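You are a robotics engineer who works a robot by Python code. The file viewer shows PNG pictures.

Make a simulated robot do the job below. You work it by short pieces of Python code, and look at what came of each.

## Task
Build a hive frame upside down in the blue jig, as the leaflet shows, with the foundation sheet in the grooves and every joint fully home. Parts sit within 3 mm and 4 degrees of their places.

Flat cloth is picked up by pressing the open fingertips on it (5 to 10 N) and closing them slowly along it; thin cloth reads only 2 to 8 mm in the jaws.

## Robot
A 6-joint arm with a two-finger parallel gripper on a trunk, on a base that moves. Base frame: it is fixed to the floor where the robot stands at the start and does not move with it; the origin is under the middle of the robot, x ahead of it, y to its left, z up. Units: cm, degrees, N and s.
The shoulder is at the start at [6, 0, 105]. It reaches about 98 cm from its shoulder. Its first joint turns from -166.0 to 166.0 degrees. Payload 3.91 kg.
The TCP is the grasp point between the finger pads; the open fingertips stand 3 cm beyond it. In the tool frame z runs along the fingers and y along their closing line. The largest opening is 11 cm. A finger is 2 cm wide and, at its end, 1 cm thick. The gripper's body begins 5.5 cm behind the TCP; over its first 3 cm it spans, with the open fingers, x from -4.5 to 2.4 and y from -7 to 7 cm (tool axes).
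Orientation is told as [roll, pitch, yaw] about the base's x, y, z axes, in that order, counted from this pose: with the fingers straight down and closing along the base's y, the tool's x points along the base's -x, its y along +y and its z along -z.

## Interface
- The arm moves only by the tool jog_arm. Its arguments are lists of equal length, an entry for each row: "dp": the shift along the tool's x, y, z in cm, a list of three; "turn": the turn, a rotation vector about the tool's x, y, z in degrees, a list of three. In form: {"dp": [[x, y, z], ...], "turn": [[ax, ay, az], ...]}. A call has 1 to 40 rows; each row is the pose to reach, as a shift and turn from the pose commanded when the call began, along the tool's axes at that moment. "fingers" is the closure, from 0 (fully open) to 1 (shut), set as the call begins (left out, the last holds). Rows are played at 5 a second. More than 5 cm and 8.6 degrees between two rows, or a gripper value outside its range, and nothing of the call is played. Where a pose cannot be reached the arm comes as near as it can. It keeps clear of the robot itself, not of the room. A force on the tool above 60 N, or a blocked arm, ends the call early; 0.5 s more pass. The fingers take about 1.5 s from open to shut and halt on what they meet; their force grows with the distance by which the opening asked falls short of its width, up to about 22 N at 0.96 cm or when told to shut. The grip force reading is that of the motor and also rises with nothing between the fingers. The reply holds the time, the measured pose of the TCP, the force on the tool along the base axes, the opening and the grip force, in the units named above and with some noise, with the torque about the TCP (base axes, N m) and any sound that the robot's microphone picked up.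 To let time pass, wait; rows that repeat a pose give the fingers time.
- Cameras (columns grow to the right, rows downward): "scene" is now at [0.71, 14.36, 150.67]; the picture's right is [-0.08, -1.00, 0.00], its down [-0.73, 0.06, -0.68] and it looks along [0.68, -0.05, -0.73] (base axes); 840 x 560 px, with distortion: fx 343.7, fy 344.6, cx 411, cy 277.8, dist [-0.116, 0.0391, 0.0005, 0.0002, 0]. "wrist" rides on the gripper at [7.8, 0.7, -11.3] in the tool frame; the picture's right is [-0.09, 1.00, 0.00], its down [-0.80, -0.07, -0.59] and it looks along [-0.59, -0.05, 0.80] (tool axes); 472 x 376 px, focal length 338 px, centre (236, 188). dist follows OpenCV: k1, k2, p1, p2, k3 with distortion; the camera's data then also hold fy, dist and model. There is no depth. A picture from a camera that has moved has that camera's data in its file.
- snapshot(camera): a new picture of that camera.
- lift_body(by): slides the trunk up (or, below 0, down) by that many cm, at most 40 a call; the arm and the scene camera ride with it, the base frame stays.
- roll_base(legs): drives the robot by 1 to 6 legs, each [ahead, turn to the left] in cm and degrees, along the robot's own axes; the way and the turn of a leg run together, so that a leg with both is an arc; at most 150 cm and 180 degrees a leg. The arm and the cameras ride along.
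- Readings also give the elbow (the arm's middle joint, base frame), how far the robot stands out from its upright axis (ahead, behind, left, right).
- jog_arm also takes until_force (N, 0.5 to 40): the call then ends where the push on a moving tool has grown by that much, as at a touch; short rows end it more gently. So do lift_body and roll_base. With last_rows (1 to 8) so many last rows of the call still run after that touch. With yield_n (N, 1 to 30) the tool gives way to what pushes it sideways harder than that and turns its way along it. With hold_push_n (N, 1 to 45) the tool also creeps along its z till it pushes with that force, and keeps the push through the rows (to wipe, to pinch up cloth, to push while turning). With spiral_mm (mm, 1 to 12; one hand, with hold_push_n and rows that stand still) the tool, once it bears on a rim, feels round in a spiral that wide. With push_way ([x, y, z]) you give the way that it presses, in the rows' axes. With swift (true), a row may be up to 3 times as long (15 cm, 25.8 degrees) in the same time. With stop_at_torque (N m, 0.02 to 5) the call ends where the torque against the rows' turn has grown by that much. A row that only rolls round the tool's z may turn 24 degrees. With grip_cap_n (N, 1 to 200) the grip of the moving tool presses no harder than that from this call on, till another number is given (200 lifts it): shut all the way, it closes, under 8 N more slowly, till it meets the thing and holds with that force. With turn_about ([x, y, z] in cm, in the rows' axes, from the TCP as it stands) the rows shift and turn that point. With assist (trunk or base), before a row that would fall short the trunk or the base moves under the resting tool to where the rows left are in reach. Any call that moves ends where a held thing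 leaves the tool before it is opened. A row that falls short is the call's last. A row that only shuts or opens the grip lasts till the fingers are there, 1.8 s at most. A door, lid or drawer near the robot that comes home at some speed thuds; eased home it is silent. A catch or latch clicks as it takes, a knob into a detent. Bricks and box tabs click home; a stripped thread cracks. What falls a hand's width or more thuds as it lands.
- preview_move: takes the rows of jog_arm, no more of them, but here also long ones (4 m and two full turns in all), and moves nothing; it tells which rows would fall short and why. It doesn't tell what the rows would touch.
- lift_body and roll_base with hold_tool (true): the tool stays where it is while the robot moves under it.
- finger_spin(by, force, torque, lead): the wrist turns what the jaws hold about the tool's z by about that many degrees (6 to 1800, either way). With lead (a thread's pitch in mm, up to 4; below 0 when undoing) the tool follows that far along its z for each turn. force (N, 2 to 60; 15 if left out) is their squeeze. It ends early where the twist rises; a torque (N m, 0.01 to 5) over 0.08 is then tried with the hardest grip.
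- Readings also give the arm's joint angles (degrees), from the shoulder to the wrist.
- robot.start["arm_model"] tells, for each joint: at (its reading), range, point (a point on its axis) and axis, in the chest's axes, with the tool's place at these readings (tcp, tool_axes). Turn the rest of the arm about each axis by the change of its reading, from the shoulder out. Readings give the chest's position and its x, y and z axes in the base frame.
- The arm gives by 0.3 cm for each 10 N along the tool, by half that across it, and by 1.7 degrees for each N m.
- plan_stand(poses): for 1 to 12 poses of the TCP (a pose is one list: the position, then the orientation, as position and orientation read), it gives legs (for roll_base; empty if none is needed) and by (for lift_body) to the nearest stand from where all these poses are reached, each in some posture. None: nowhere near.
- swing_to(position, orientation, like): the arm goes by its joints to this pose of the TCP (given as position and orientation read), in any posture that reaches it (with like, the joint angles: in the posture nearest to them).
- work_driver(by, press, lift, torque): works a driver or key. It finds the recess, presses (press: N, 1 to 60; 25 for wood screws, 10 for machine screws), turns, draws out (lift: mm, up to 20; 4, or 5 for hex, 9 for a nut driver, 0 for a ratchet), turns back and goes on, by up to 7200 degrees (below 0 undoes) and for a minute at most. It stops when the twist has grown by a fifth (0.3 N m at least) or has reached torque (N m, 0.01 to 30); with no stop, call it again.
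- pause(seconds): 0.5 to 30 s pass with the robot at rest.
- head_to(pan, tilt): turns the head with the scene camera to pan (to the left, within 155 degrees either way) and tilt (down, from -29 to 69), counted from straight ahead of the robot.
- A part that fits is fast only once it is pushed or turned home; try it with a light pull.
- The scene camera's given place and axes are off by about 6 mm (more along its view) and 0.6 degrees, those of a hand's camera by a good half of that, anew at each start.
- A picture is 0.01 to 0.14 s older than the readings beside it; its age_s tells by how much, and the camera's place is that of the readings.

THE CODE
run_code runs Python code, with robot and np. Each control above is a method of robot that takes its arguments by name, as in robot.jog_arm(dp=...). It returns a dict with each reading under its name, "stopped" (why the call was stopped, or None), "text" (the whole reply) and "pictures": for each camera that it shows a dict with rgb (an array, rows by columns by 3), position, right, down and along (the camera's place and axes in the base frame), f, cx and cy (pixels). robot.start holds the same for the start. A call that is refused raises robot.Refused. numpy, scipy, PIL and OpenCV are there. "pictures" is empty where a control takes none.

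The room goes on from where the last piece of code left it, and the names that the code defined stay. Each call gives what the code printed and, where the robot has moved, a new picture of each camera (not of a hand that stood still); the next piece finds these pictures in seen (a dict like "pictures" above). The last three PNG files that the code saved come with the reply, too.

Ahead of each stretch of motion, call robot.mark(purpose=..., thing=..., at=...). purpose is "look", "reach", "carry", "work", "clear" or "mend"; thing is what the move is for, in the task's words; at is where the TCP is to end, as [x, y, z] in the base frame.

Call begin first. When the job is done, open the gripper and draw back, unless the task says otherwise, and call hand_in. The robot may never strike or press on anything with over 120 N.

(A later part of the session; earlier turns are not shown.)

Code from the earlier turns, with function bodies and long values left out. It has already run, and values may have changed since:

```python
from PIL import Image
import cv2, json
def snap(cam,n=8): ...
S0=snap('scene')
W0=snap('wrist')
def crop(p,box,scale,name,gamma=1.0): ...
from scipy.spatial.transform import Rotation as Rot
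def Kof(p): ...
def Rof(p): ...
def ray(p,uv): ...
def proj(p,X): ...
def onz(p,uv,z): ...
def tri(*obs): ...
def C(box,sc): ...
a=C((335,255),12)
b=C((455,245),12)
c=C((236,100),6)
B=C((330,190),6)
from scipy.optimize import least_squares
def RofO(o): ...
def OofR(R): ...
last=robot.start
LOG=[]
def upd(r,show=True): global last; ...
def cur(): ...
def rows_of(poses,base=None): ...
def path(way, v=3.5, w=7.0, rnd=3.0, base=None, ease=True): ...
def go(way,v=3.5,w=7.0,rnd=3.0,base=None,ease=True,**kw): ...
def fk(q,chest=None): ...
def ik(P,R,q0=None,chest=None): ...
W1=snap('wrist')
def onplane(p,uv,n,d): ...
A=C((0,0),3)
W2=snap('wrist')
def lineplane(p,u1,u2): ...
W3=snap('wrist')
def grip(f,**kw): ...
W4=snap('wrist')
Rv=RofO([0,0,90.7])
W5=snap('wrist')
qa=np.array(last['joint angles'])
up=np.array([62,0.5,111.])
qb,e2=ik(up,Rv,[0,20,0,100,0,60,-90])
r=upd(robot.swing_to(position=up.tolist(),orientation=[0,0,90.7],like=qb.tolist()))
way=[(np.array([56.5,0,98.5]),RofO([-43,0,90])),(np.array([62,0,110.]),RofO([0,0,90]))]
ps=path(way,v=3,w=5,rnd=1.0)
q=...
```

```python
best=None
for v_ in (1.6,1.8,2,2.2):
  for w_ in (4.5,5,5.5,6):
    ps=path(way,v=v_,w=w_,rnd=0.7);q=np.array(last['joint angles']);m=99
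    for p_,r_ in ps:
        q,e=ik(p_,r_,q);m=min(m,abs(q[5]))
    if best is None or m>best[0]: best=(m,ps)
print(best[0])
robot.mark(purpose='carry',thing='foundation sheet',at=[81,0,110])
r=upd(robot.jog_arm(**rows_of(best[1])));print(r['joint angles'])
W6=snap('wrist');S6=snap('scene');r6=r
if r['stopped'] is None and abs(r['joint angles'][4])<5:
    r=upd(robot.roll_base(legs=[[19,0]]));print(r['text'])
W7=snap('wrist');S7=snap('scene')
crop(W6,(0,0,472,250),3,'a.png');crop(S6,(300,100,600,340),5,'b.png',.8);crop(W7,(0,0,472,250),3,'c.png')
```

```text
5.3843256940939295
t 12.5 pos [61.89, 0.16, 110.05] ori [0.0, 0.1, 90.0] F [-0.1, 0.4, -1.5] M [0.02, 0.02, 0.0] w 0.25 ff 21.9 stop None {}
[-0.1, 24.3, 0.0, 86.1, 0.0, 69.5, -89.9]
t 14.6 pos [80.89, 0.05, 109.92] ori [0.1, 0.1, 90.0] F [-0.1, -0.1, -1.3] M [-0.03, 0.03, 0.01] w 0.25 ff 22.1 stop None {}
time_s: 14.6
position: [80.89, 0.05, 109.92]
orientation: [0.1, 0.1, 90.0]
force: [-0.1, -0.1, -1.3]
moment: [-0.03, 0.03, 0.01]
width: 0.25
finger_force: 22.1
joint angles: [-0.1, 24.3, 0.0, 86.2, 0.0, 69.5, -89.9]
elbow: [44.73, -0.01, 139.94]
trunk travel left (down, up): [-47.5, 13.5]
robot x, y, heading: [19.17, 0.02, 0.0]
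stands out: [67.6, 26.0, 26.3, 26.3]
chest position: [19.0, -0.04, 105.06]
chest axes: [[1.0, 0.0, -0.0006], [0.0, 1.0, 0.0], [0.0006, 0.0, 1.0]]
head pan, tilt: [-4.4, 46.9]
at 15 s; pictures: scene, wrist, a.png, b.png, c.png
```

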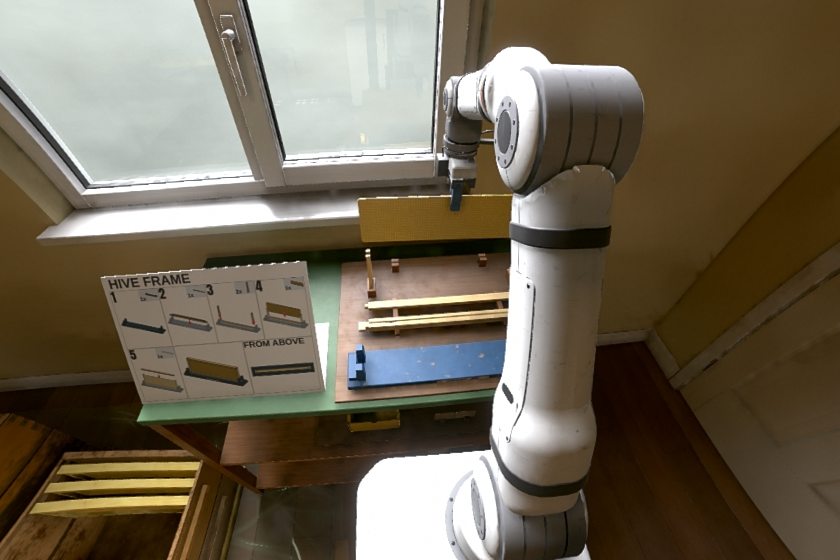

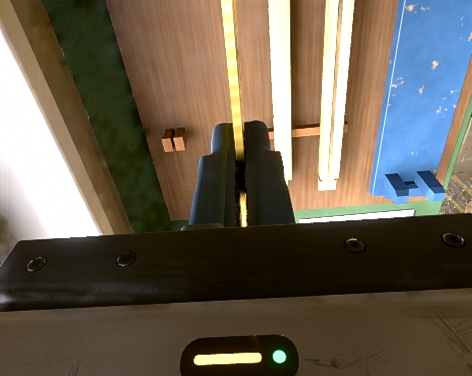

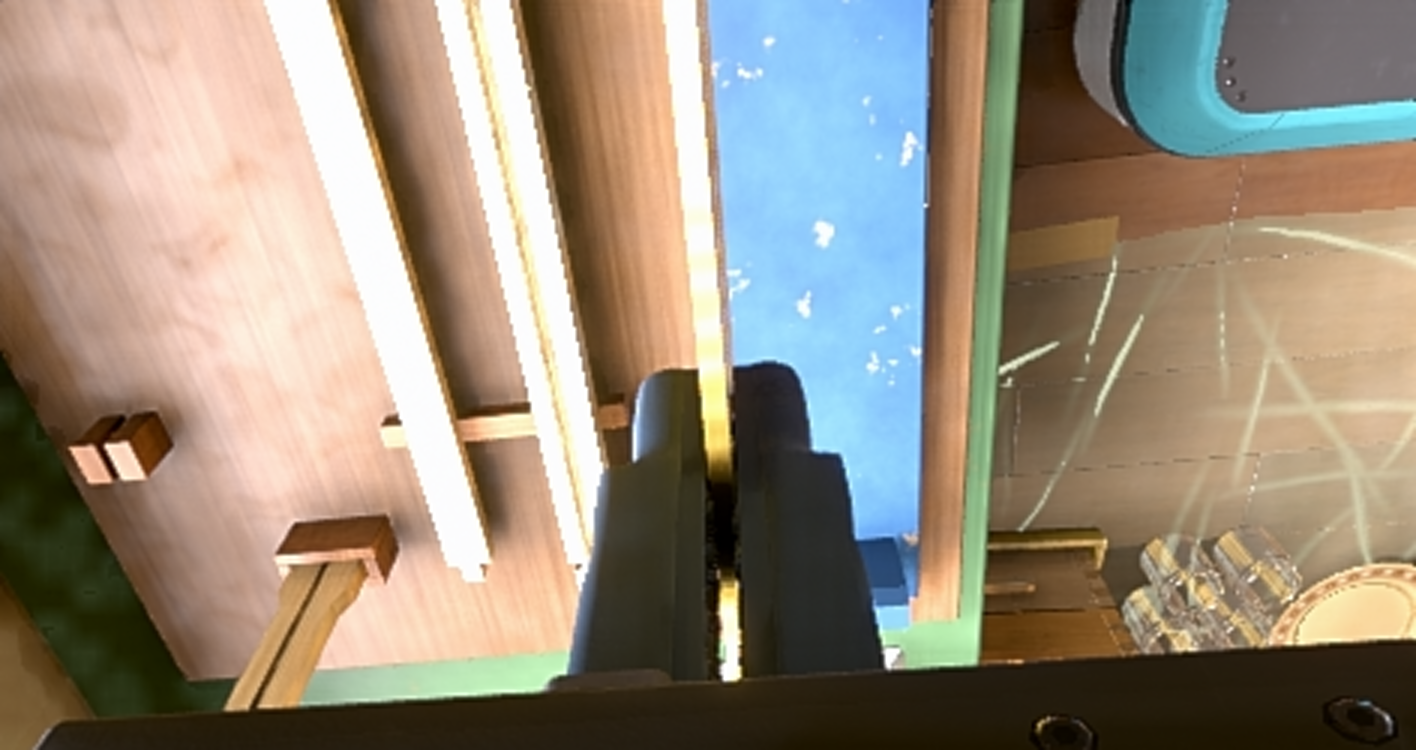

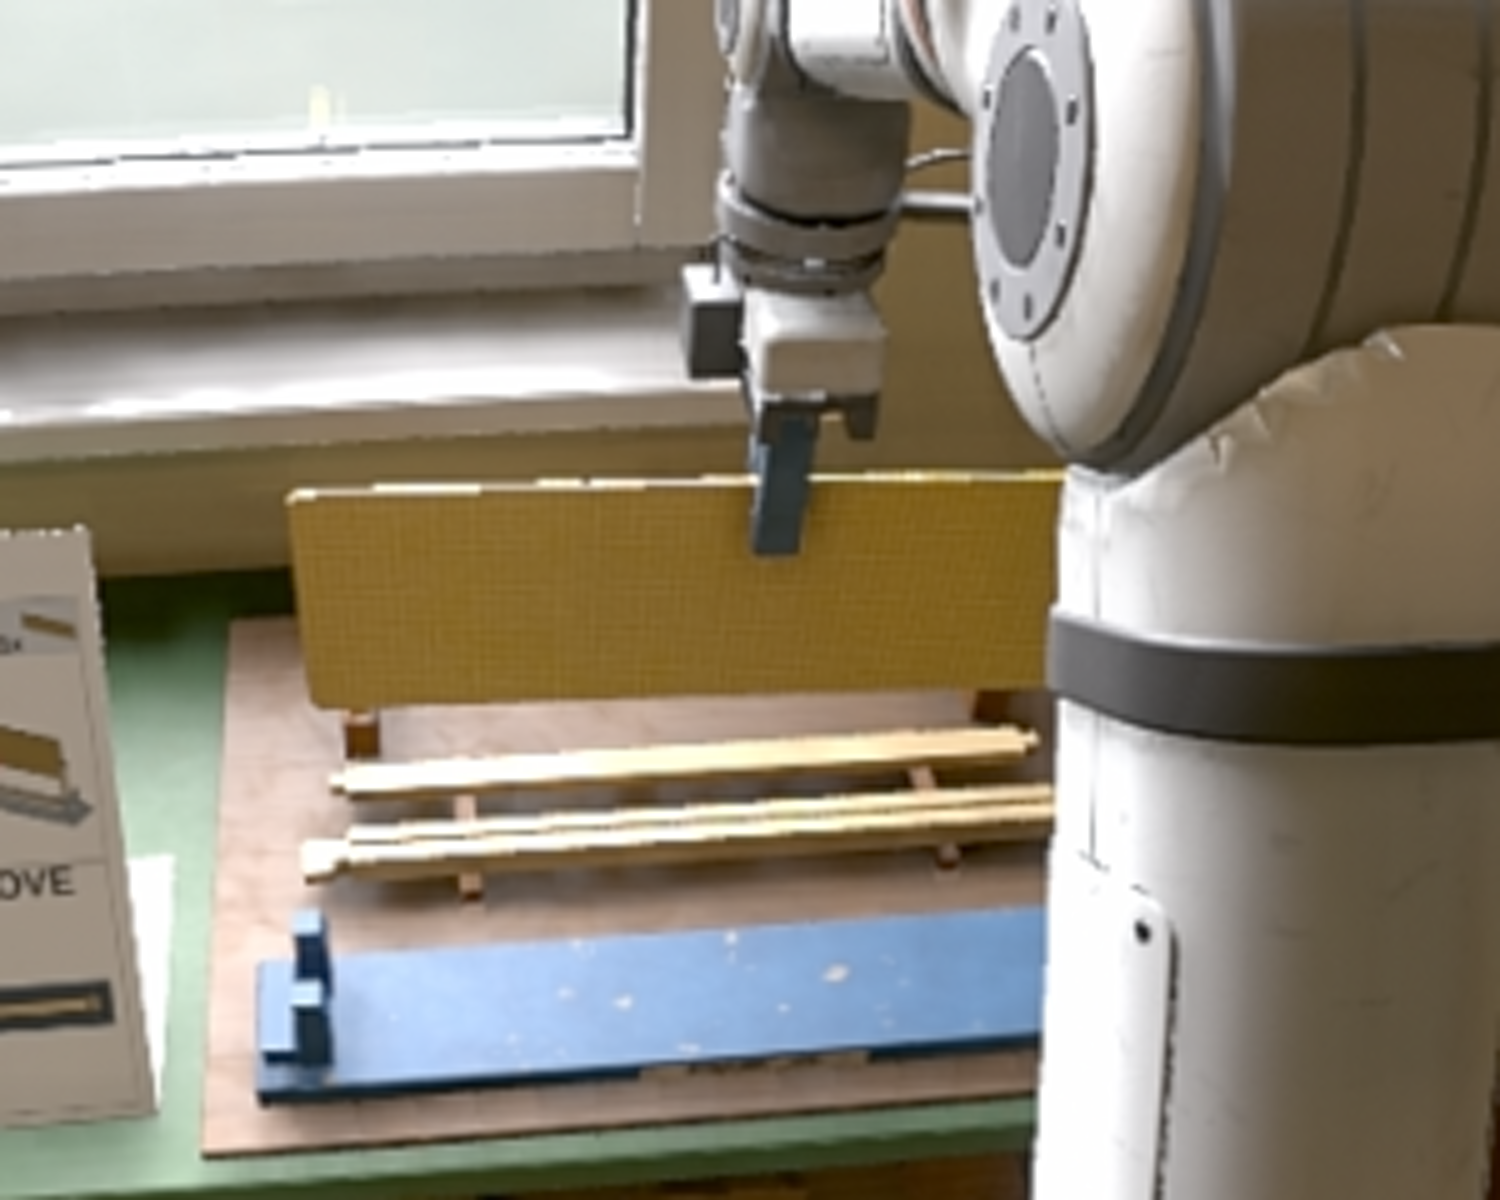

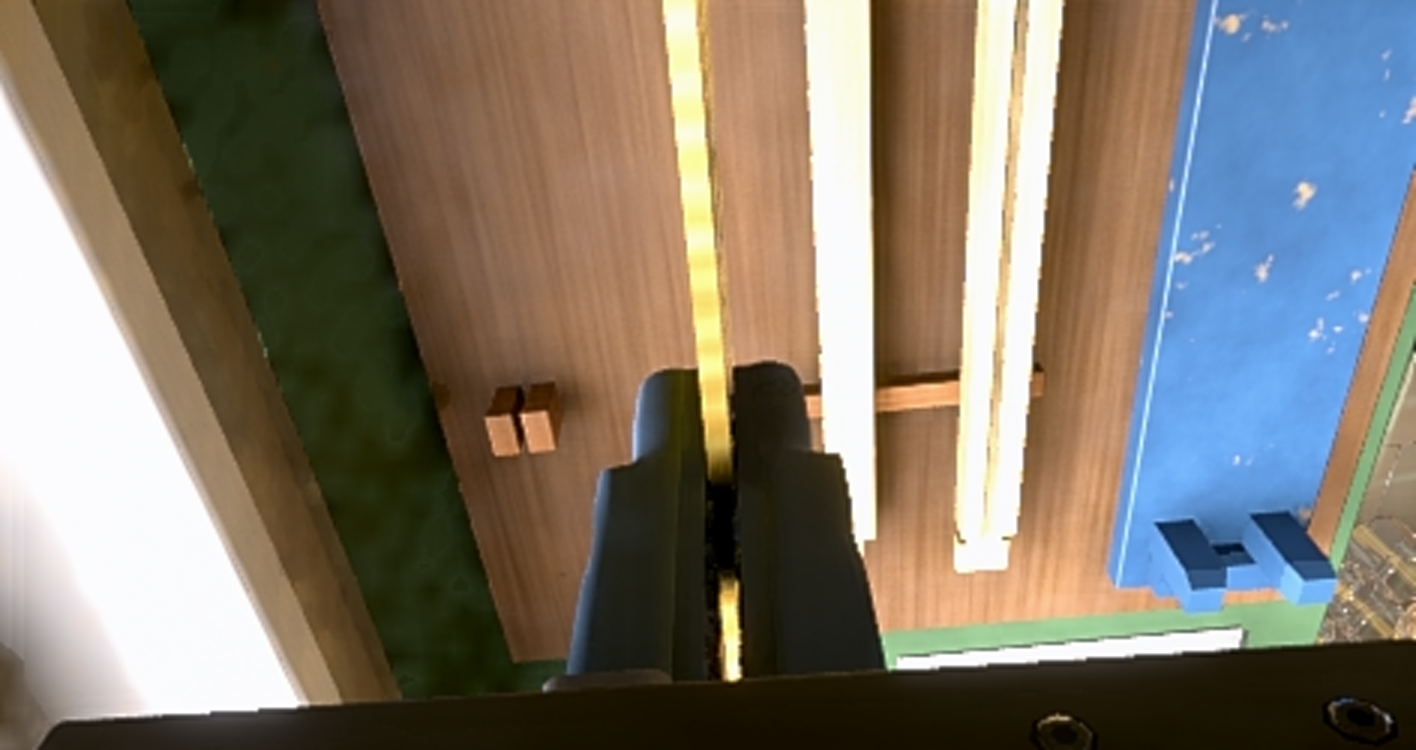

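```python
from PIL import ImageDraw
def tile(p,cx,cy,h,sc,gamma=1.0,label=''):
    a=p.get('rgbf',p['rgb']).astype(np.float32);a=np.pad(a,((100,100),(100,100),(0,0)))
    x0,y0=int(cx-h),int(cy-h)
    a=cv2.resize(a[y0+100:y0+2*h+100,x0+100:x0+2*h+100],None,fx=sc,fy=sc,interpolation=cv2.INTER_CUBIC)
    im=Image.fromarray(((np.clip(a,0,255)/255)**gamma*255).astype(np.uint8));d=ImageDraw.Draw(im)
    for u in range(x0,x0+2*h):
        if u%10==0: X=(u-x0+.5)*sc;d.line([X,0,X,8],fill='red');d.text((X+2,8),str(u),fill='red')
    for v in range(y0,y0+2*h):
        if v%10==0: Y=(v-y0+.5)*sc;d.line([0,Y,8,Y],fill='red');d.text((10,Y-4),str(v),fill='red')
    d.text((im.width-40,im.height-14),label,fill='red')
    return im,(x0,y0,sc)
def sheet(ims,nc,name):
    w,h=ims[0].size;o=Image.new('RGB',(w*nc,h*((len(ims)+nc-1)//nc)))
    for i,m in enumerate(ims): o.paste(m,((i%nc)*w,(i//nc)*h))
    o.save(name)
PIC=dict(W0=W0,W1=W1,W2=W2,W3=W3,W5=W5,W6=W6,W7=W7,S0=S0,S6=S6,S7=S7)
print('rack',tri((W6,A(126,460)),(W7,A(538,432))))
print('chip',tri((W6,A(823,234)),(W7,A(1304,194)),(W5,A(1098,252)),(W3,A(1015,412))))
print('boardBL',tri((W6,A(188,680)),(W7,A(513,662)),(W5,A(503,568))))
n1,d1=lineplane(W5,A(0,210),A(275,708));print('sill',onplane(W7,A(0,95),n1,d1),onplane(W7,A(305,705),n1,d1))
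crop(S7,(325,180,525,410),6,'a.png',.8)
crop(W7,(360,160,460,215),14,'b.png')
crop(S7,(95,255,335,410),6,'c.png',.8)
```

```text
rack (array([89.92, 13.55, 81.22]), [0.1, 0.1])
chip (array([57.92,  6.17, 80.38]), [0.1, 0.09, 0.08, 0.02])
boardBL (array([94.94, 29.91, 78.03]), [0.18, 0.05, 0.14])
sill [98.62 -3.74 93.7 ] [98.32 18.36 93.03]
at 15 s; pictures: a.png, b.png, c.png
```

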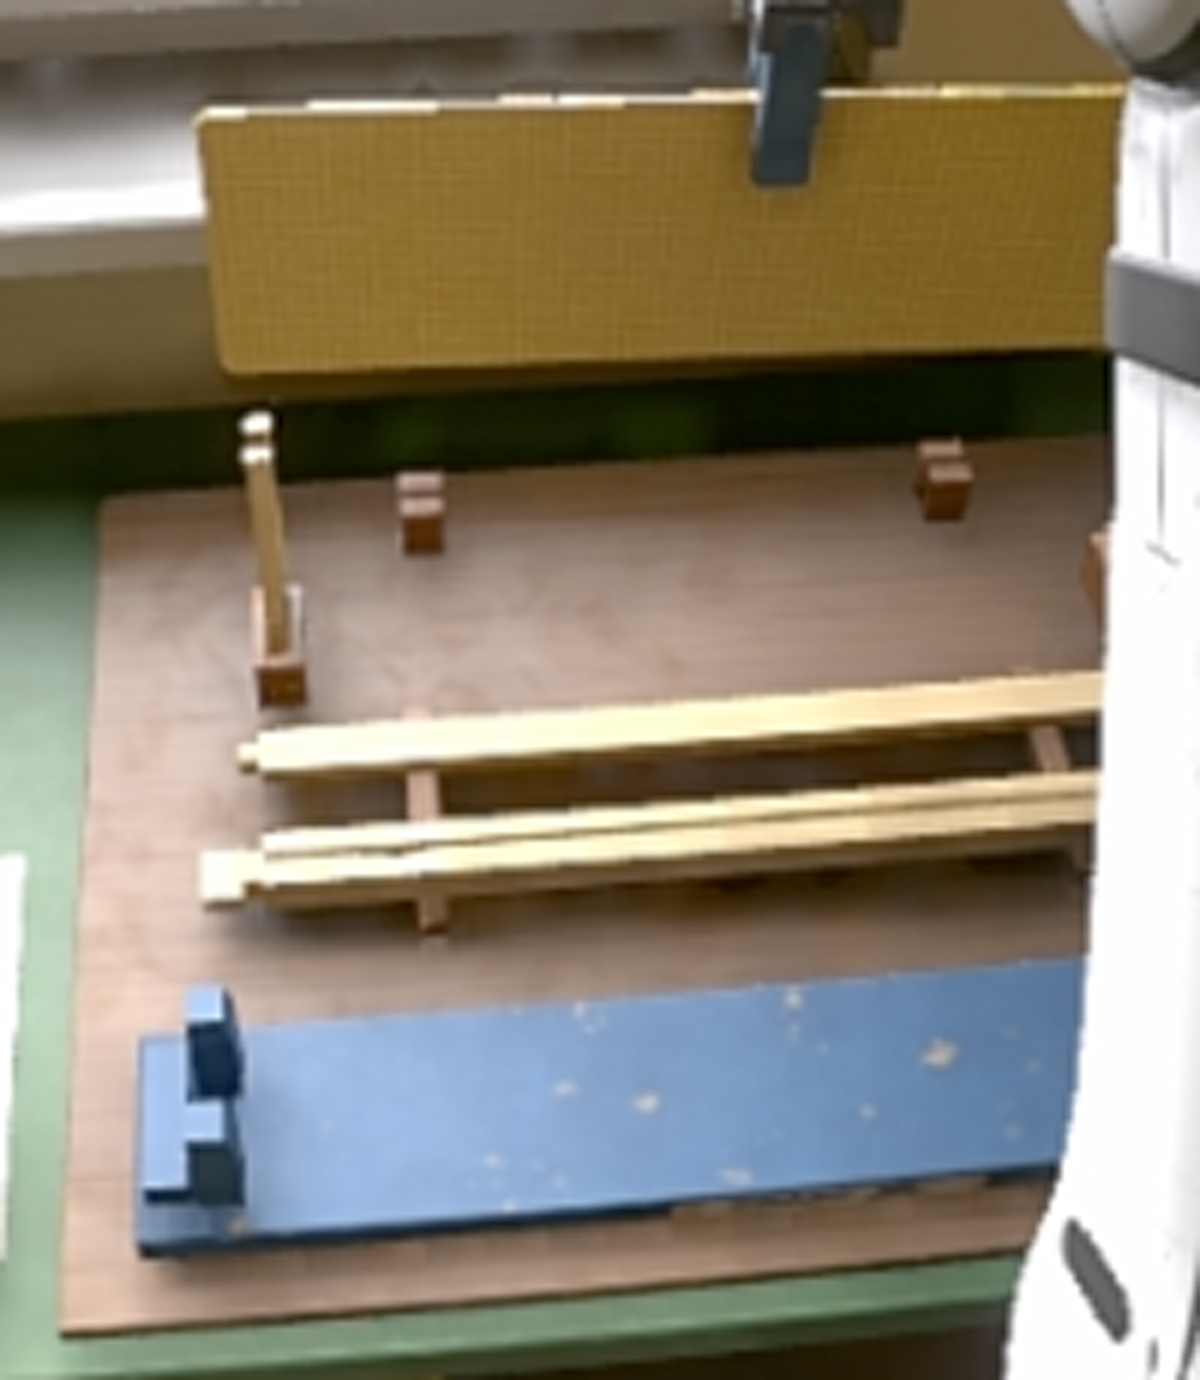

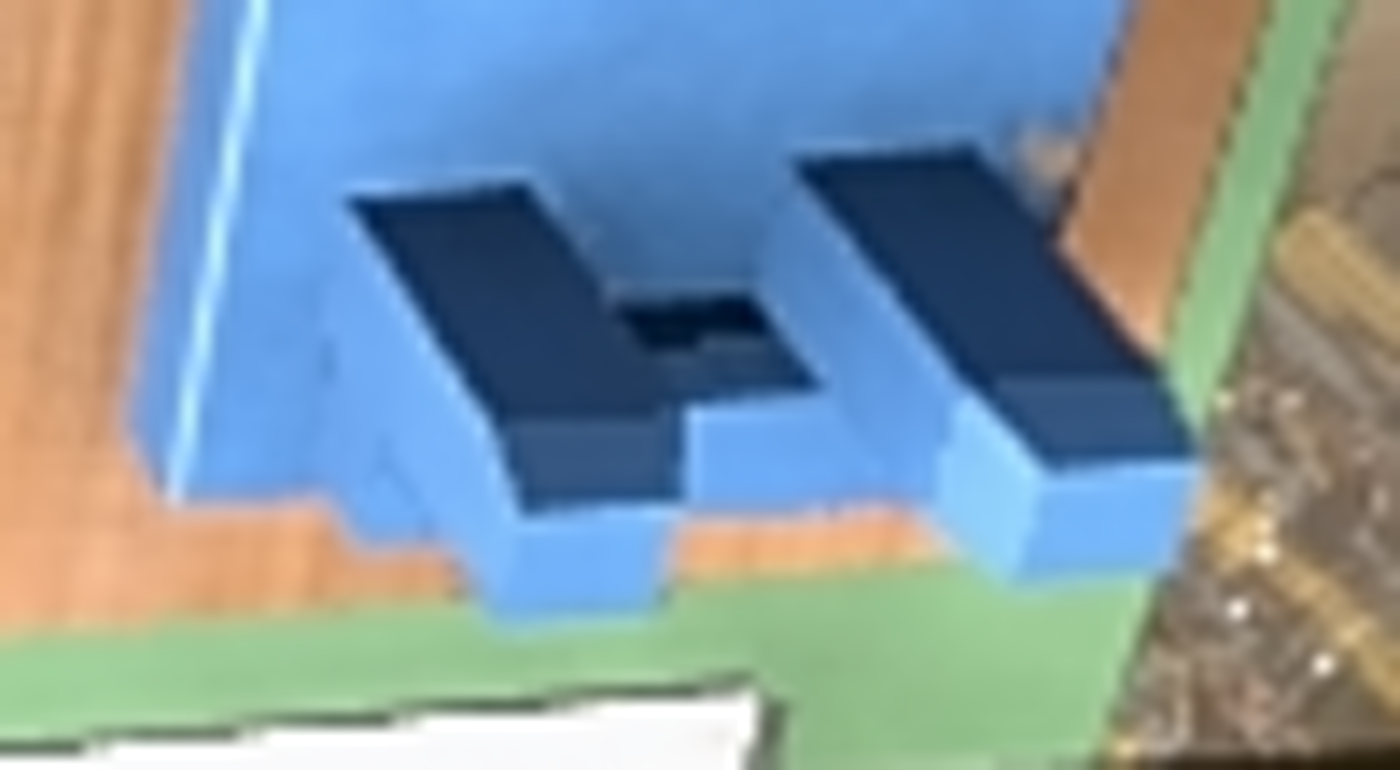

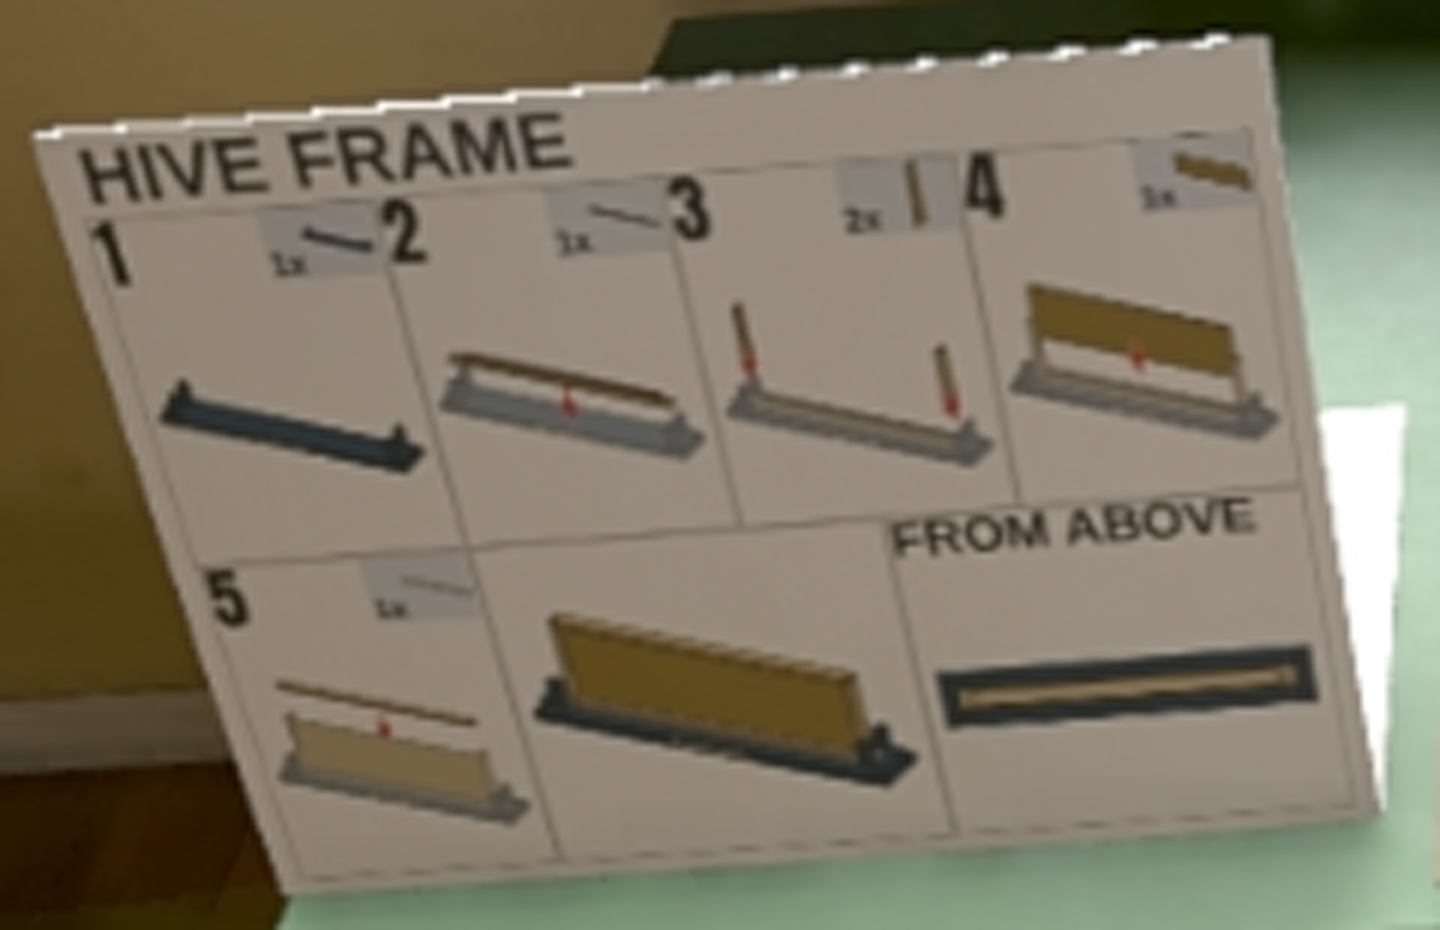

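```python
RD=dict(W0=robot.start,W1=LOG[0],W2=LOG[1],W3=LOG[2],W4=LOG[3],W5=LOG[4],W6=LOG[5],W7=LOG[6]);PIC['W4']=W4
Rc0=RofO(RD['W0']['orientation']).T@Rof(W0)
for k,r in RD.items():
    R=RofO(r['orientation']);p=PIC[k]
    print(k,(R.T@(p['position']-r['position'])).round(3).tolist(),Rot.from_matrix(R.T@Rof(p)@Rc0.T).as_rotvec(degrees=True).round(3).tolist())
X=[90.6,13.5,80]
ims=[]
for k in ['W2','W3','W5','W6','W7','S7']:
    uv=proj(PIC[k],X)[0];im,inf=tile(PIC[k],uv[0],uv[1],24,10,.7,k);ims.append(im);print(k,inf)
sheet(ims,3,'a.png')
```

```text
W0 [8.029, 0.704, -11.43] [0.0, 0.0, 0.0]
W1 [7.838, 0.724, -11.559] [-0.197, 0.086, -0.276]
W2 [7.813, 0.651, -11.25] [-0.154, 0.084, -0.197]
W3 [7.847, 0.646, -11.341] [-0.132, -0.051, -0.146]
W4 [7.847, 0.659, -11.348] [-0.032, -0.054, -0.16]
W5 [7.926, 0.84, -11.336] [-0.088, 0.067, -0.185]
W6 [7.92, 0.69, -11.276] [-0.032, -0.048, -0.145]
W7 [7.87, 0.69, -11.345] [0.172, -0.124, -0.133]
W2 (90, 90, 10)
W3 (77, 112, 10)
W5 (122, 86, 10)
W6 (16, 125, 10)
W7 (151, 114, 10)
S7 (371, 242, 10)
at 15 s; pictures: a.png
```

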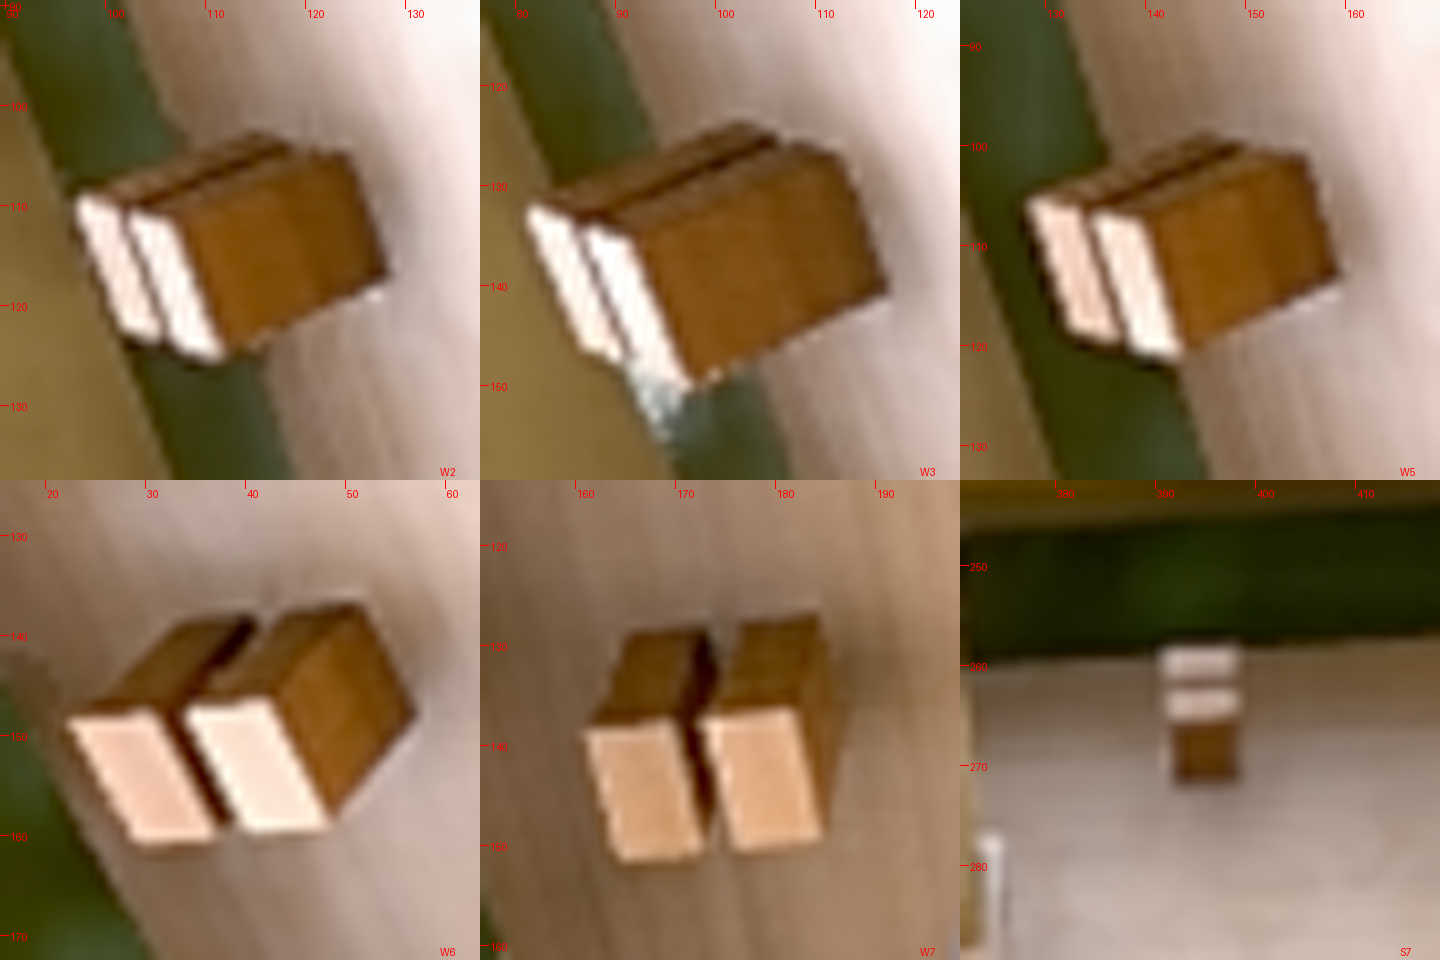

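```python
from scipy.ndimage import map_coordinates, gaussian_filter
def blob(p,uv,rad):
    a=p['rgbf'];g=a[...,0]/(a[...,2]+5)
    u,v=uv
    for it in range(3):
        yy,xx=np.mgrid[:g.shape[0],:g.shape[1]];d=np.hypot(xx-u,yy-v)
        bg=np.median(g[(d>rad)&(d<rad+3)]);m=d<=rad;pk=g[m].max()
        w=np.clip((g-bg)/(pk-bg)-.25,0,.5)*m;u,v=(w*xx).sum()/w.sum(),(w*yy).sum()/w.sum()
    return (u,v)
s7=C((325,180),6);s6=C((300,100),5)
PT=[]
def addp(name,k,uv,sig=.5): PT.append((name,k,tuple(uv),sig))
for nme,obs in dict(
 c1=dict(W6=A(823,234),W7=A(1304,194),W5=A(1098,252),W3=A(1015,412),W2=A(915,274),S7=s7(646,1103),S6=s6(624,1002),W1=A(766,573)),
 c2=dict(W6=A(804,306),W7=A(1263,269),W5=A(1058,361),W3=A(970,538),S7=s7(567,1088),S6=s6(566,993)),
 c3=dict(W6=A(909,149),W5=A(1264,124),W3=A(1230,268),W2=A(1050,150),W1=A(815,486),S7=s7(737,1177),S6=s6(689,1047)),
 c4=dict(W7=A(1229,24),S7=s7(793,998),S6=s6(731,937)),c5=dict(S7=s7(939,1053),S6=s6(836,973))).items():
    for k,uv in obs.items():
        rad=dict(W6=6,W7=6,W5=9,W3=11,W2=9,S7=3,S6=2.5,W1=5)[k]*(1.4 if nme=='c3' and k in('W5','W3','W2','W1') else 1)
        if nme=='c3' and k=='W6': addp(nme,k,uv,.5);continue
        u2=blob(PIC[k],uv,rad);addp(nme,k,u2,.3 if nme!='c3' else .5)
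        if np.hypot(u2[0]-uv[0],u2[1]-uv[1])>.8: print(nme,k,uv,u2)
T=lambda x0,y0,i:(lambda x,y:(x0+(x-480*(i%3))/10-.5,y0+(y-480*(i//3))/10-.5))
t2,t3,t5,t6,t7,ts=T(90,90,0),T(77,112,1),T(122,86,2),T(16,125,3),T(151,114,4),T(371,242,5)
for nme,obs in dict(
 rkL_tbr=dict(W2=t2(74,194),W3=t3(525,202),W5=t5(1024,197),W6=t6(64,716),W7=t7(584,728),S7=ts(1238,645)),
 rkL_tfr=dict(W2=t2(173,219),W3=t3(630,234),W5=t5(1143,217),W6=t6(270,697),W7=t7(797,706),S7=ts(1240,717)),
 rkL_tfl=dict(W2=t2(226,361),W3=t3(696,391),W5=t5(1185,358),W6=t6(333,826),W7=t7(823,840),S7=ts(1166,722)),
 rkL_tbl=dict(W2=t2(122,330),W3=t3(582,347),W5=t5(1068,331),W6=t6(137,846),W7=t7(618,865),S7=ts(1161,650)),
 rkL_bfr=dict(W2=t2(350,151),W3=t3(838,152),W5=t5(1307,155),W6=t6(361,601),W7=t7(820,612),S7=ts(1240,781)),
 rkL_bfl=dict(W2=t2(393,276),W3=t3(890,291),W5=t5(1342,276),W6=t6(419,715),S7=ts(1173,785)),
 bdBL=dict(W6=A(188,680),W7=A(513,662),W5=A(503,568),S7=s7(102,497),S0=B(98,205)),
 bdFR=dict(S0=b(1222,825),W0=c(152,352)),bdFL=dict(S7=s7(62,1330),S0=a(65,903),W6=A(958,617)),
 pRF_tfo=dict(S0=b(1025,520),W0=c(448,662)),pRF_bfi=dict(S0=b(900,668),W0=c(492,512)),
 pLF_bfi=dict(W7=C((360,160),14)(978,143),S7=s7(246,1203)),
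 ).items():
    for k,uv in obs.items(): addp(nme,k,uv)
def edgepts(p,u1,u2,half=2.5,step=3,sign=0,ch=None):
    a=p['rgbf'];u1=np.array(u1,float);u2=np.array(u2,float);L=np.linalg.norm(u2-u1);t=(u2-u1)/L;nn=np.array([-t[1],t[0]])
    ss=np.arange(-half-1,half+1.01,.1);out=[]
    for l in np.linspace(0,L,max(2,int(L/step))):
        c0=u1+t*l;prof=0
        for dl in(-1,0,1):
            xy=c0+t*dl+ss[:,None]*nn
            prof=prof+np.stack([map_coordinates(a[...,k],[xy[:,1],xy[:,0]],order=1,mode='nearest') for k in range(3)],1)/3
        d=prof[20:]-prof[:-20];s2=ss[10:-10]
        g=np.linalg.norm(d,axis=1) if ch is None and sign==0 else (d@np.array(ch if ch is not None else [1,1,1]))*(sign or 1)
        i=g.argmax()
        if i in(0,len(g)-1) or g[i]<6: continue
        w=np.clip(g-.6*g[i],0,None)*(abs(s2-s2[i])<1.3);out.append(c0+nn*(w@s2)/w.sum())
    out=np.array(out)
    if len(out)<2: return None
    x=(out-u1)@t;y=(out-u1)@nn;keep=np.ones(len(x),bool)
    for it in range(4):
        co=np.polyfit(x[keep],y[keep],1);res=y-np.polyval(co,x);keep=abs(res)<=max(.25,2.5*np.median(abs(res)))
    return u1+nn*co[1],u2+nn*np.polyval(co,L),res[keep].std(),keep.mean()
LN=[]
def addl(name,k,u1,u2,sig=.3,**kw):
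    e=edgepts(PIC[k],u1,u2,**kw)
    if e is None: print('none',name,k);return
    if e[2]>.3 or max(np.linalg.norm(e[0]-u1),np.linalg.norm(e[1]-u2))>1.5: print('check',name,k,e[0]-u1,e[1]-u2,e[2:])
    LN.append((name,k,e[0],e[1],sig))
addl('bdB','W7',A(321,5),A(510,652));addl('bdB','W6',A(5,355),A(183,672));addl('bdB','W5',A(320,5),A(405,270));addl('bdB','W3',A(140,5),A(270,340));addl('bdB','W2',A(213,5),A(313,290))
addl('bdB','S7',s7(110,497),s7(1090,437));addl('bdB','S0',B(110,204),B(1070,155))
addl('bdF','W6',A(990,5),A(959,610));addl('bdF','S7',s7(75,1329),s7(1010,1248),sign=-1);addl('bdF','S0',B(75,843),B(1345,741),sign=-1);addl('bdF','W0',c(165,351),c(710,301),sign=1)
addl('bdL','S7',s7(102,510),s7(63,1320));addl('bdL','S0',B(98,215),B(63,835));addl('bdL','W6',A(325,670),A(565,652));addl('bdL','W7',A(890,633),A(1170,610))
addl('bdR','S0',B(1090,170),B(1352,728));addl('bdR','W0',c(154,365),c(178,735))
addl('jgF','W6',A(930,5),A(918,520));addl('jgF','W7',A(1410,175),A(1320,500))
addl('jgB','W5',A(925,5),A(945,660));addl('jgB','S7',s7(260,1027),s7(1075,958));addl('jgB','S6',s6(340,955),s6(1035,906));addl('jgB','W1',A(261,4),A(303,68))
addl('jgBb','W7',A(1195,5),A(1112,555))
print(len(PT),len(LN))
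```

```text
c1 W5 (365.5, 83.5) (np.float64(366.0332363679194), np.float64(82.6407880743694))
c1 W3 (337.8333333333333, 136.83333333333334) (np.float64(338.4729520445226), np.float64(135.76445906748592))
c1 W1 (254.83333333333334, 190.5) (np.float64(255.70227165564148), np.float64(190.09942489773854))
c2 W3 (322.8333333333333, 178.83333333333334) (np.float64(323.6028029777576), np.float64(179.4420490687905))
c3 W5 (420.8333333333333, 40.833333333333336) (np.float64(421.0862864528183), np.float64(40.026014117221706))
c3 W3 (409.5, 88.83333333333333) (np.float64(410.5268233554035), np.float64(87.92644065735551))
c3 W1 (271.1666666666667, 161.5) (np.float64(272.05806034505645), np.float64(160.93028943470662))
c3 S6 (437.3, 308.9) (np.float64(437.4461277419209), np.float64(309.9919062136779))
c4 S7 (456.66666666666663, 345.83333333333337) (np.float64(456.730405009354), np.float64(341.0486884396941))
c4 S6 (445.7, 286.9) (np.float64(445.5140414460538), np.float64(282.97809572382886))
check bdB W5 [-1.1   0.35] [-1.45  0.46] (np.float64(0.0680360462473816), np.float64(1.0))
check bdR S0 [ 1.01 -0.48] [-0.33  0.16] (np.float64(0.6989837899418233), np.float64(1.0))
77 24
at 15 s; pictures: none, as the robot has not moved
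```

```python
ims=[]
for k,uv in [('W0',(118,145)),('W2',(175,140)),('W3',(205,138)),('W0',(368,128)),('W2',(305,132)),('W5',(238,135))]:
    im,inf=tile(PIC[k],uv[0],uv[1],24,10,.6,k);ims.append(im);print(k,inf)
sheet(ims,3,'a.png')
```

```text
W0 (94, 121, 10)
W2 (151, 116, 10)
W3 (181, 114, 10)
W0 (344, 104, 10)
W2 (281, 108, 10)
W5 (214, 111, 10)
at 15 s; pictures: a.png
```

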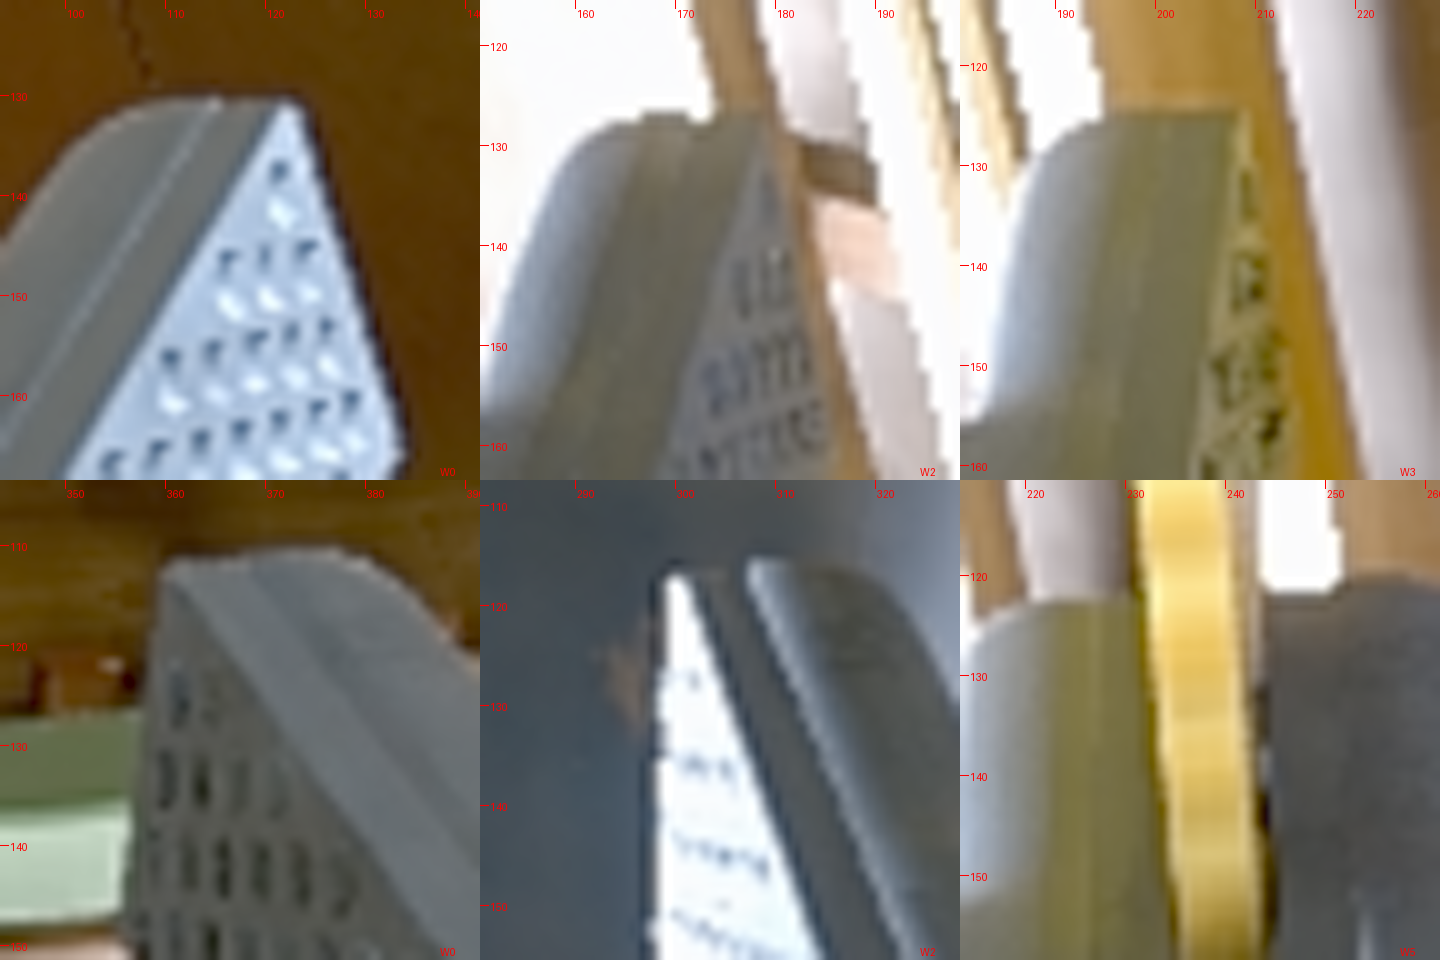

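```python
PT=[x for x in PT if not(x[0]=='c4' and x[1][0]=='S') and not (x[0]=='c3' and x[1]=='S6')]
addp('c4','S7',s7(793,998));addp('c4','S6',s6(731,937))
Tcp=np.mean([RofO(r['orientation']).T@(PIC[k]['position']-r['position']) for k,r in RD.items()],0)
TcR=Rot.from_matrix([RofO(r['orientation']).T@Rof(PIC[k]) for k,r in RD.items()]).mean().as_matrix()
PIC['T']=dict(W0,position=Tcp,right=TcR[:,0],down=TcR[:,1],along=TcR[:,2])
f0,f1,f2,f3,f4,f5=T(94,121,0),T(151,116,1),T(181,114,2),T(344,104,3),T(281,108,4),T(214,111,5)
for nme,uv in [('tip:-5.5',f0(293,98)),('tip:-2.75',f1(770,110)),('tip:-1.375',f2(1245,106)),('tip:5.5',f3(163,563)),('tip:2.75',f4(673,568))]: addp(nme,'T',uv,.7)
def addlT(name,k,u1,u2,**kw):
    addl(name,k,u1,u2,**kw);LN[-1]=(name,'T')+LN[-1][2:]
addlT('padz:-5.5','W0',f0(265,125),f0(70,470));addlT('padx:-5.5','W0',f0(308,130),f0(398,420));addlT('padx:5.5','W0',f3(140,720),f3(123,880));addlT('padz:5.5','W0',f3(200,630),f3(420,935))
PAR={};PRI={}
def par(k,v,s=None):
    PAR[k]=np.atleast_1d(np.array(v,float))
    if s is not None: PRI[k]=(PAR[k].copy(),np.array(s,float))
par('dW',np.zeros(6),[.25,.25,.35,.3,.3,.3]);par('dS',np.zeros(6),[.4,.4,.7,.5,.5,.5])
par('tip',[1,2.97],[.08,.08]);par('pad',[1,3],[.1,.1])
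par('bd',[73.5,0.3,77.8,0.7,22,29]);par('jg',[59,0,79.5,0.7,4.5])
def fr(c,x,y,z):
    t=np.radians(c[3]);return np.array([c[0]+x*np.cos(t)-y*np.sin(t),c[1]+x*np.sin(t)+y*np.cos(t),c[2]+z])
PRI['jg']=(PAR['jg'].copy(),np.array([9,3,9,9,9.]))
FE={}
for nme,(sx,sy) in dict(bdBL=(1,1),bdFR=(-1,-1),bdFL=(-1,1),bdBR=(1,-1)).items(): FE[nme]=lambda P,sx=sx,sy=sy:fr(P['bd'],sx*P['bd'][4],sy*P['bd'][5],0)
for nme,(e1,e2) in dict(bdB=('bdBL','bdBR'),bdF=('bdFL','bdFR'),bdL=('bdFL','bdBL'),bdR=('bdFR','bdBR')).items(): FE[nme]=lambda P,e1=e1,e2=e2:(FE[e1](P),FE[e2](P))
FE['jgF']=lambda P:[fr(P['jg'],-P['jg'][4],y,0) for y in(-25,25)]
FE['jgB']=lambda P:[fr(P['jg'],P['jg'][4],y,0) for y in(-25,25)]
FE['jgBb']=lambda P:[fr(P['jg'],P['jg'][4],y,P['bd'][2]-P['jg'][2]) for y in(-25,25)]
par('rk',[17,13,3.5,1.2,1.0])
for nme,(sx,sy,sz) in dict(tbr=(1,-1,1),tfr=(-1,-1,1),tfl=(-1,1,1),tbl=(1,1,1),bfr=(-1,-1,0),bfl=(-1,1,0)).items():
    FE['rkL_'+nme]=lambda P,sx=sx,sy=sy,sz=sz:fr(P['bd'],P['rk'][0]+sx*P['rk'][3],P['rk'][1]+sy*P['rk'][4],sz*P['rk'][2])
for cn in('c1','c2','c3','c4','c5'):
    par(cn,tri(*[(PIC[k],uv) for m,k,uv,_ in PT if m==cn])[0][:2]);FE[cn]=lambda P,cn=cn:np.r_[P[cn],P['jg'][2]]
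def feat(n,P):
    if n in FE: return FE[n](P)
    if ':' in n:
        t,y=n.split(':');y=float(y)
        if t=='tip': return np.array([P['tip'][0],y,P['tip'][1]])
        if t=='padz': return np.array([[P['pad'][0],y,0],[P['pad'][0],y,3]])
        if t=='padx': return np.array([[1,y,P['pad'][1]],[-1,y,P['pad'][1]]])
    return P[n]
MODE='cam';_rc={}
def rv(d): return cv2.Rodrigues(np.radians(np.array(d,float)))[0]
def campose(k,P):
    p=PIC[k]
    if k not in _rc: _rc[k]=Rof(p)
    o,R=np.array(p['position'],float),_rc[k]
    if MODE=='tcp' and k[0]=='W':
        Q=RofO(RD[k]['orientation']);o,R=RD[k]['position']+Q@Tcp,Q@TcR
    d=P['dS' if k[0]=='S' else 'dW']+P.get('e'+k,0)
    return o+R@d[:3],R@rv(d[3:])
def nrm(p,uv):
    o,v=ray(p,uv);c_=Rof(p).T@v;return c_/c_[2]
def solve(es=(.03,.03),show=True,free=None):
    for m in {x[0] for x in PT}:
        if m not in FE and ':' not in m and m not in PAR: par(m,tri(*[(PIC[k],uv) for n_,k,uv,_ in PT if n_==m])[0])
    ks={x[1] for x in PT+LN}
    for k in ks:
        if 'e'+k not in PAR: par('e'+k,np.zeros(6))
        PRI['e'+k]=(np.zeros(6),np.repeat(es if k!='T' else (.06,.08),3))
    keys=list(PAR) if free is None else free;idx=np.cumsum([0]+[len(PAR[k]) for k in keys])
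    pn=[nrm(PIC[k],uv) for _,k,uv,_ in PT];ln=[np.array([nrm(PIC[k],u1),nrm(PIC[k],u2)]) for _,k,u1,u2,_ in LN]
    def un(x): return dict(PAR,**{k:x[idx[i]:idx[i+1]] for i,k in enumerate(keys)})
    def f(x):
        P=un(x);cp={k:campose(k,P) for k in ks};out=[];fc={n_:np.array(feat(n_,P)) for n_ in {x[0] for x in PT+LN}}
        for (n_,k,uv,sg),q in zip(PT,pn):
            o,R=cp[k];c_=(fc[n_]-o)@R;out+=[(c_[0]/c_[2]-q[0])*340/sg,(c_[1]/c_[2]-q[1])*340/sg]
        for (n_,k,_,_,sg),q in zip(LN,ln):
            o,R=cp[k];(a0,a1,a2),(b0,b1,b2)=(fc[n_]-o)@R;l=np.array([a1*b2-a2*b1,a2*b0-a0*b2,a0*b1-a1*b0]);out+=list(q@l/np.hypot(l[0],l[1])*340/sg)
        for k,(m,s) in PRI.items(): out+=list((P[k]-m)/s)
        return np.array(out)
    s=least_squares(f,np.concatenate([PAR[k] for k in keys]),loss='soft_l1',f_scale=2,max_nfev=30,ftol=1e-5)
    PAR.update(un(s.x));sd=np.sqrt(np.diag(np.linalg.pinv(s.jac.T@s.jac)))
    print('cost',round(s.cost,1),'n',len(s.fun))
    for i,k in enumerate(keys):
        if (show is True and k[0]!='e') or (show not in(True,False) and k in show): print(k,PAR[k].round(3).tolist(),'+-',sd[idx[i]:idx[i+1]])
    for i,x in enumerate(PT+LN):
        e=s.fun[2*i:2*i+2]
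        if abs(e).max()>2.5 and show is not False: print('  res',x[0],x[1],e*x[-1])
MODE='tcp';solve((.01,.01),show=['dW'])
MODE='cam';solve((.01,.01))
```

```text
cost 110.1 n 305
dW [-0.233, 0.13, -0.094, -0.005, 0.216, -0.167] +- [0.06 0.05 0.06 0.06 0.07 0.05]
  res bdBL W5 [-3.11 -1.71]
  res bdR S0 [ 1.08 -0.98]
cost 114.9 n 305
dW [-0.224, 0.182, -0.084, -0.029, 0.211, -0.202] +- [0.06 0.05 0.06 0.06 0.07 0.05]
dS [0.05, -0.26, -1.145, -0.115, 0.061, -0.44] +- [0.19 0.22 0.14 0.12 0.11 0.08]
tip [1.002, 2.903] +- [0.06 0.06]
pad [1.013, 2.901] +- [0.06 0.06]
bd [73.451, 0.147, 78.867, 1.358, 21.874, 28.892] +- [0.04 0.05 0.04 0.08 0.03 0.04]
jg [58.516, -0.001, 80.497, 1.521, 4.398] +- [0.09 3.   0.04 0.09 0.02]
rk [17.544, 13.014, 2.927, 1.422, 1.006] +- [0.04 0.05 0.03 0.02 0.01]
c1 [57.973, 6.204] +- [0.04 0.06]
c2 [58.844, 9.293] +- [0.04 0.06]
c3 [54.688, 3.203] +- [0.04 0.06]
c4 [62.227, -0.141] +- [0.05 0.06]
c5 [59.265, -5.57] +- [0.08 0.08]
pRF_tfo [56.054, -23.918, 85.208] +- [0.21 0.07 0.21]
pLF_bfi [54.784, 21.535, 80.575] +- [0.08 0.1  0.12]
pRF_bfi [55.766, -22.185, 80.674] +- [0.2  0.07 0.24]
  res c1 W1 [-0.9  -0.88]
  res bdBL W5 [-3.11 -1.29]
  res bdR S0 [ 0.97 -0.93]
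at 15 s; pictures: none, as the robot has not moved
```

```python
PT=[x for x in PT if not(x[0]=='bdBL' and x[1]=='W5')];LN=[x for x in LN if not(x[0]=='bdR' and x[1]=='S0')]
MODE='tcp';solve((.01,.01),show=['dW','bd'])
MODE='cam';solve((.01,.01),show=['dW','bd'])
solve((.05,.06))
def cal(p,k=None):
    d=PAR['dS' if 'dist' in p else 'dW']+(PAR.get('e'+k,0) if k else 0);R=Rof(p);Q=R@rv(d[3:])
    return dict(p,position=np.array(p['position'])+R@d[:3],right=Q[:,0],down=Q[:,1],along=Q[:,2])
print('rack centre',fr(PAR['bd'],PAR['rk'][0],0,PAR['rk'][2]))
crop(W7,(210,0,260,130),10,'a.png');crop(W6,(210,0,260,130),10,'b.png')
for k,S,pts in [('W7',S7,[s7(198,135),s7(219,350),s7(240,374),s7(1090,348),s7(230,114),s7(1110,92),s7(752,186),s7(808,185)]),('W6',S6,[s6(289,510),s6(309,690),s6(330,709),s6(1040,688),s6(310,496),s6(1050,475),s6(752,556),s6(801,555)])]:
    P,R=np.array(RD[k]['position']),RofO(RD[k]['orientation'])
    for i,uv in enumerate(pts):
        print(k,R.T@(onplane(cal(S),uv,R[:,1],R[:,1]@P+(.15 if i<4 else 0 if i<6 else 1.1))-P))
```

```text
cost 85.1 n 301
dW [-0.224, 0.094, -0.169, 0.01, 0.219, -0.166] +- [0.06 0.05 0.06 0.06 0.07 0.05]
bd [73.291, 0.023, 79.012, 1.294, 21.807, 28.68] +- [0.04 0.05 0.04 0.08 0.02 0.05]
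cost 94.7 n 301
dW [-0.22, 0.189, -0.083, -0.037, 0.186, -0.211] +- [0.06 0.05 0.06 0.06 0.07 0.05]
bd [73.471, 0.121, 78.888, 1.33, 21.879, 28.893] +- [0.04 0.05 0.04 0.08 0.03 0.05]
  res c1 W1 [-0.85 -0.88]
cost 50.7 n 301
dW [-0.242, 0.147, 0.005, -0.015, 0.207, -0.153] +- [0.06 0.07 0.08 0.08 0.09 0.08]
dS [-0.031, -0.146, -0.848, -0.05, 0.131, -0.373] +- [0.21 0.23 0.19 0.14 0.13 0.1 ]
tip [0.997, 2.94] +- [0.06 0.06]
pad [1.002, 2.953] +- [0.06 0.06]
bd [73.448, 0.094, 78.851, 1.285, 21.821, 28.859] +- [0.07 0.08 0.08 0.11 0.04 0.06]
jg [58.525, -0.001, 80.504, 1.464, 4.383] +- [0.1  3.   0.08 0.12 0.02]
rk [17.502, 13.056, 2.915, 1.42, 1.004] +- [0.04 0.06 0.03 0.02 0.01]
c1 [58.0, 6.193] +- [0.06 0.07]
c2 [58.871, 9.274] +- [0.06 0.08]
c3 [54.727, 3.209] +- [0.06 0.07]
c4 [62.222, -0.155] +- [0.07 0.08]
c5 [59.26, -5.528] +- [0.09 0.1 ]
pRF_tfo [56.151, -23.905, 85.079] +- [0.23 0.09 0.24]
pLF_bfi [54.814, 21.472, 80.595] +- [0.1  0.12 0.14]
pRF_bfi [55.857, -22.168, 80.551] +- [0.22 0.1  0.26]
rack centre [90.95  0.49 81.77]
W7 [-20.97   0.15   0.29]
W7 [-21.19   0.15  10.16]
W7 [-20.49   0.15  11.42]
W7 [13.52  0.15 11.96]
W7 [-19.78   0.    -0.42]
W7 [11.86 -0.   -0.1 ]
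W7 [-1.23  1.1   2.77]
W7 [0.83 1.1  2.81]
W6 [-20.88   0.15   0.27]
W6 [-21.     0.15  10.18]
W6 [-20.13   0.15  11.39]
W6 [13.96  0.15 11.97]
W6 [-19.95  -0.    -0.28]
W6 [11.96 -0.   -0.08]
W6 [-1.09  1.1   2.93]
W6 [1.07 1.1  2.97]
at 15 s; pictures: a.png, b.png
```

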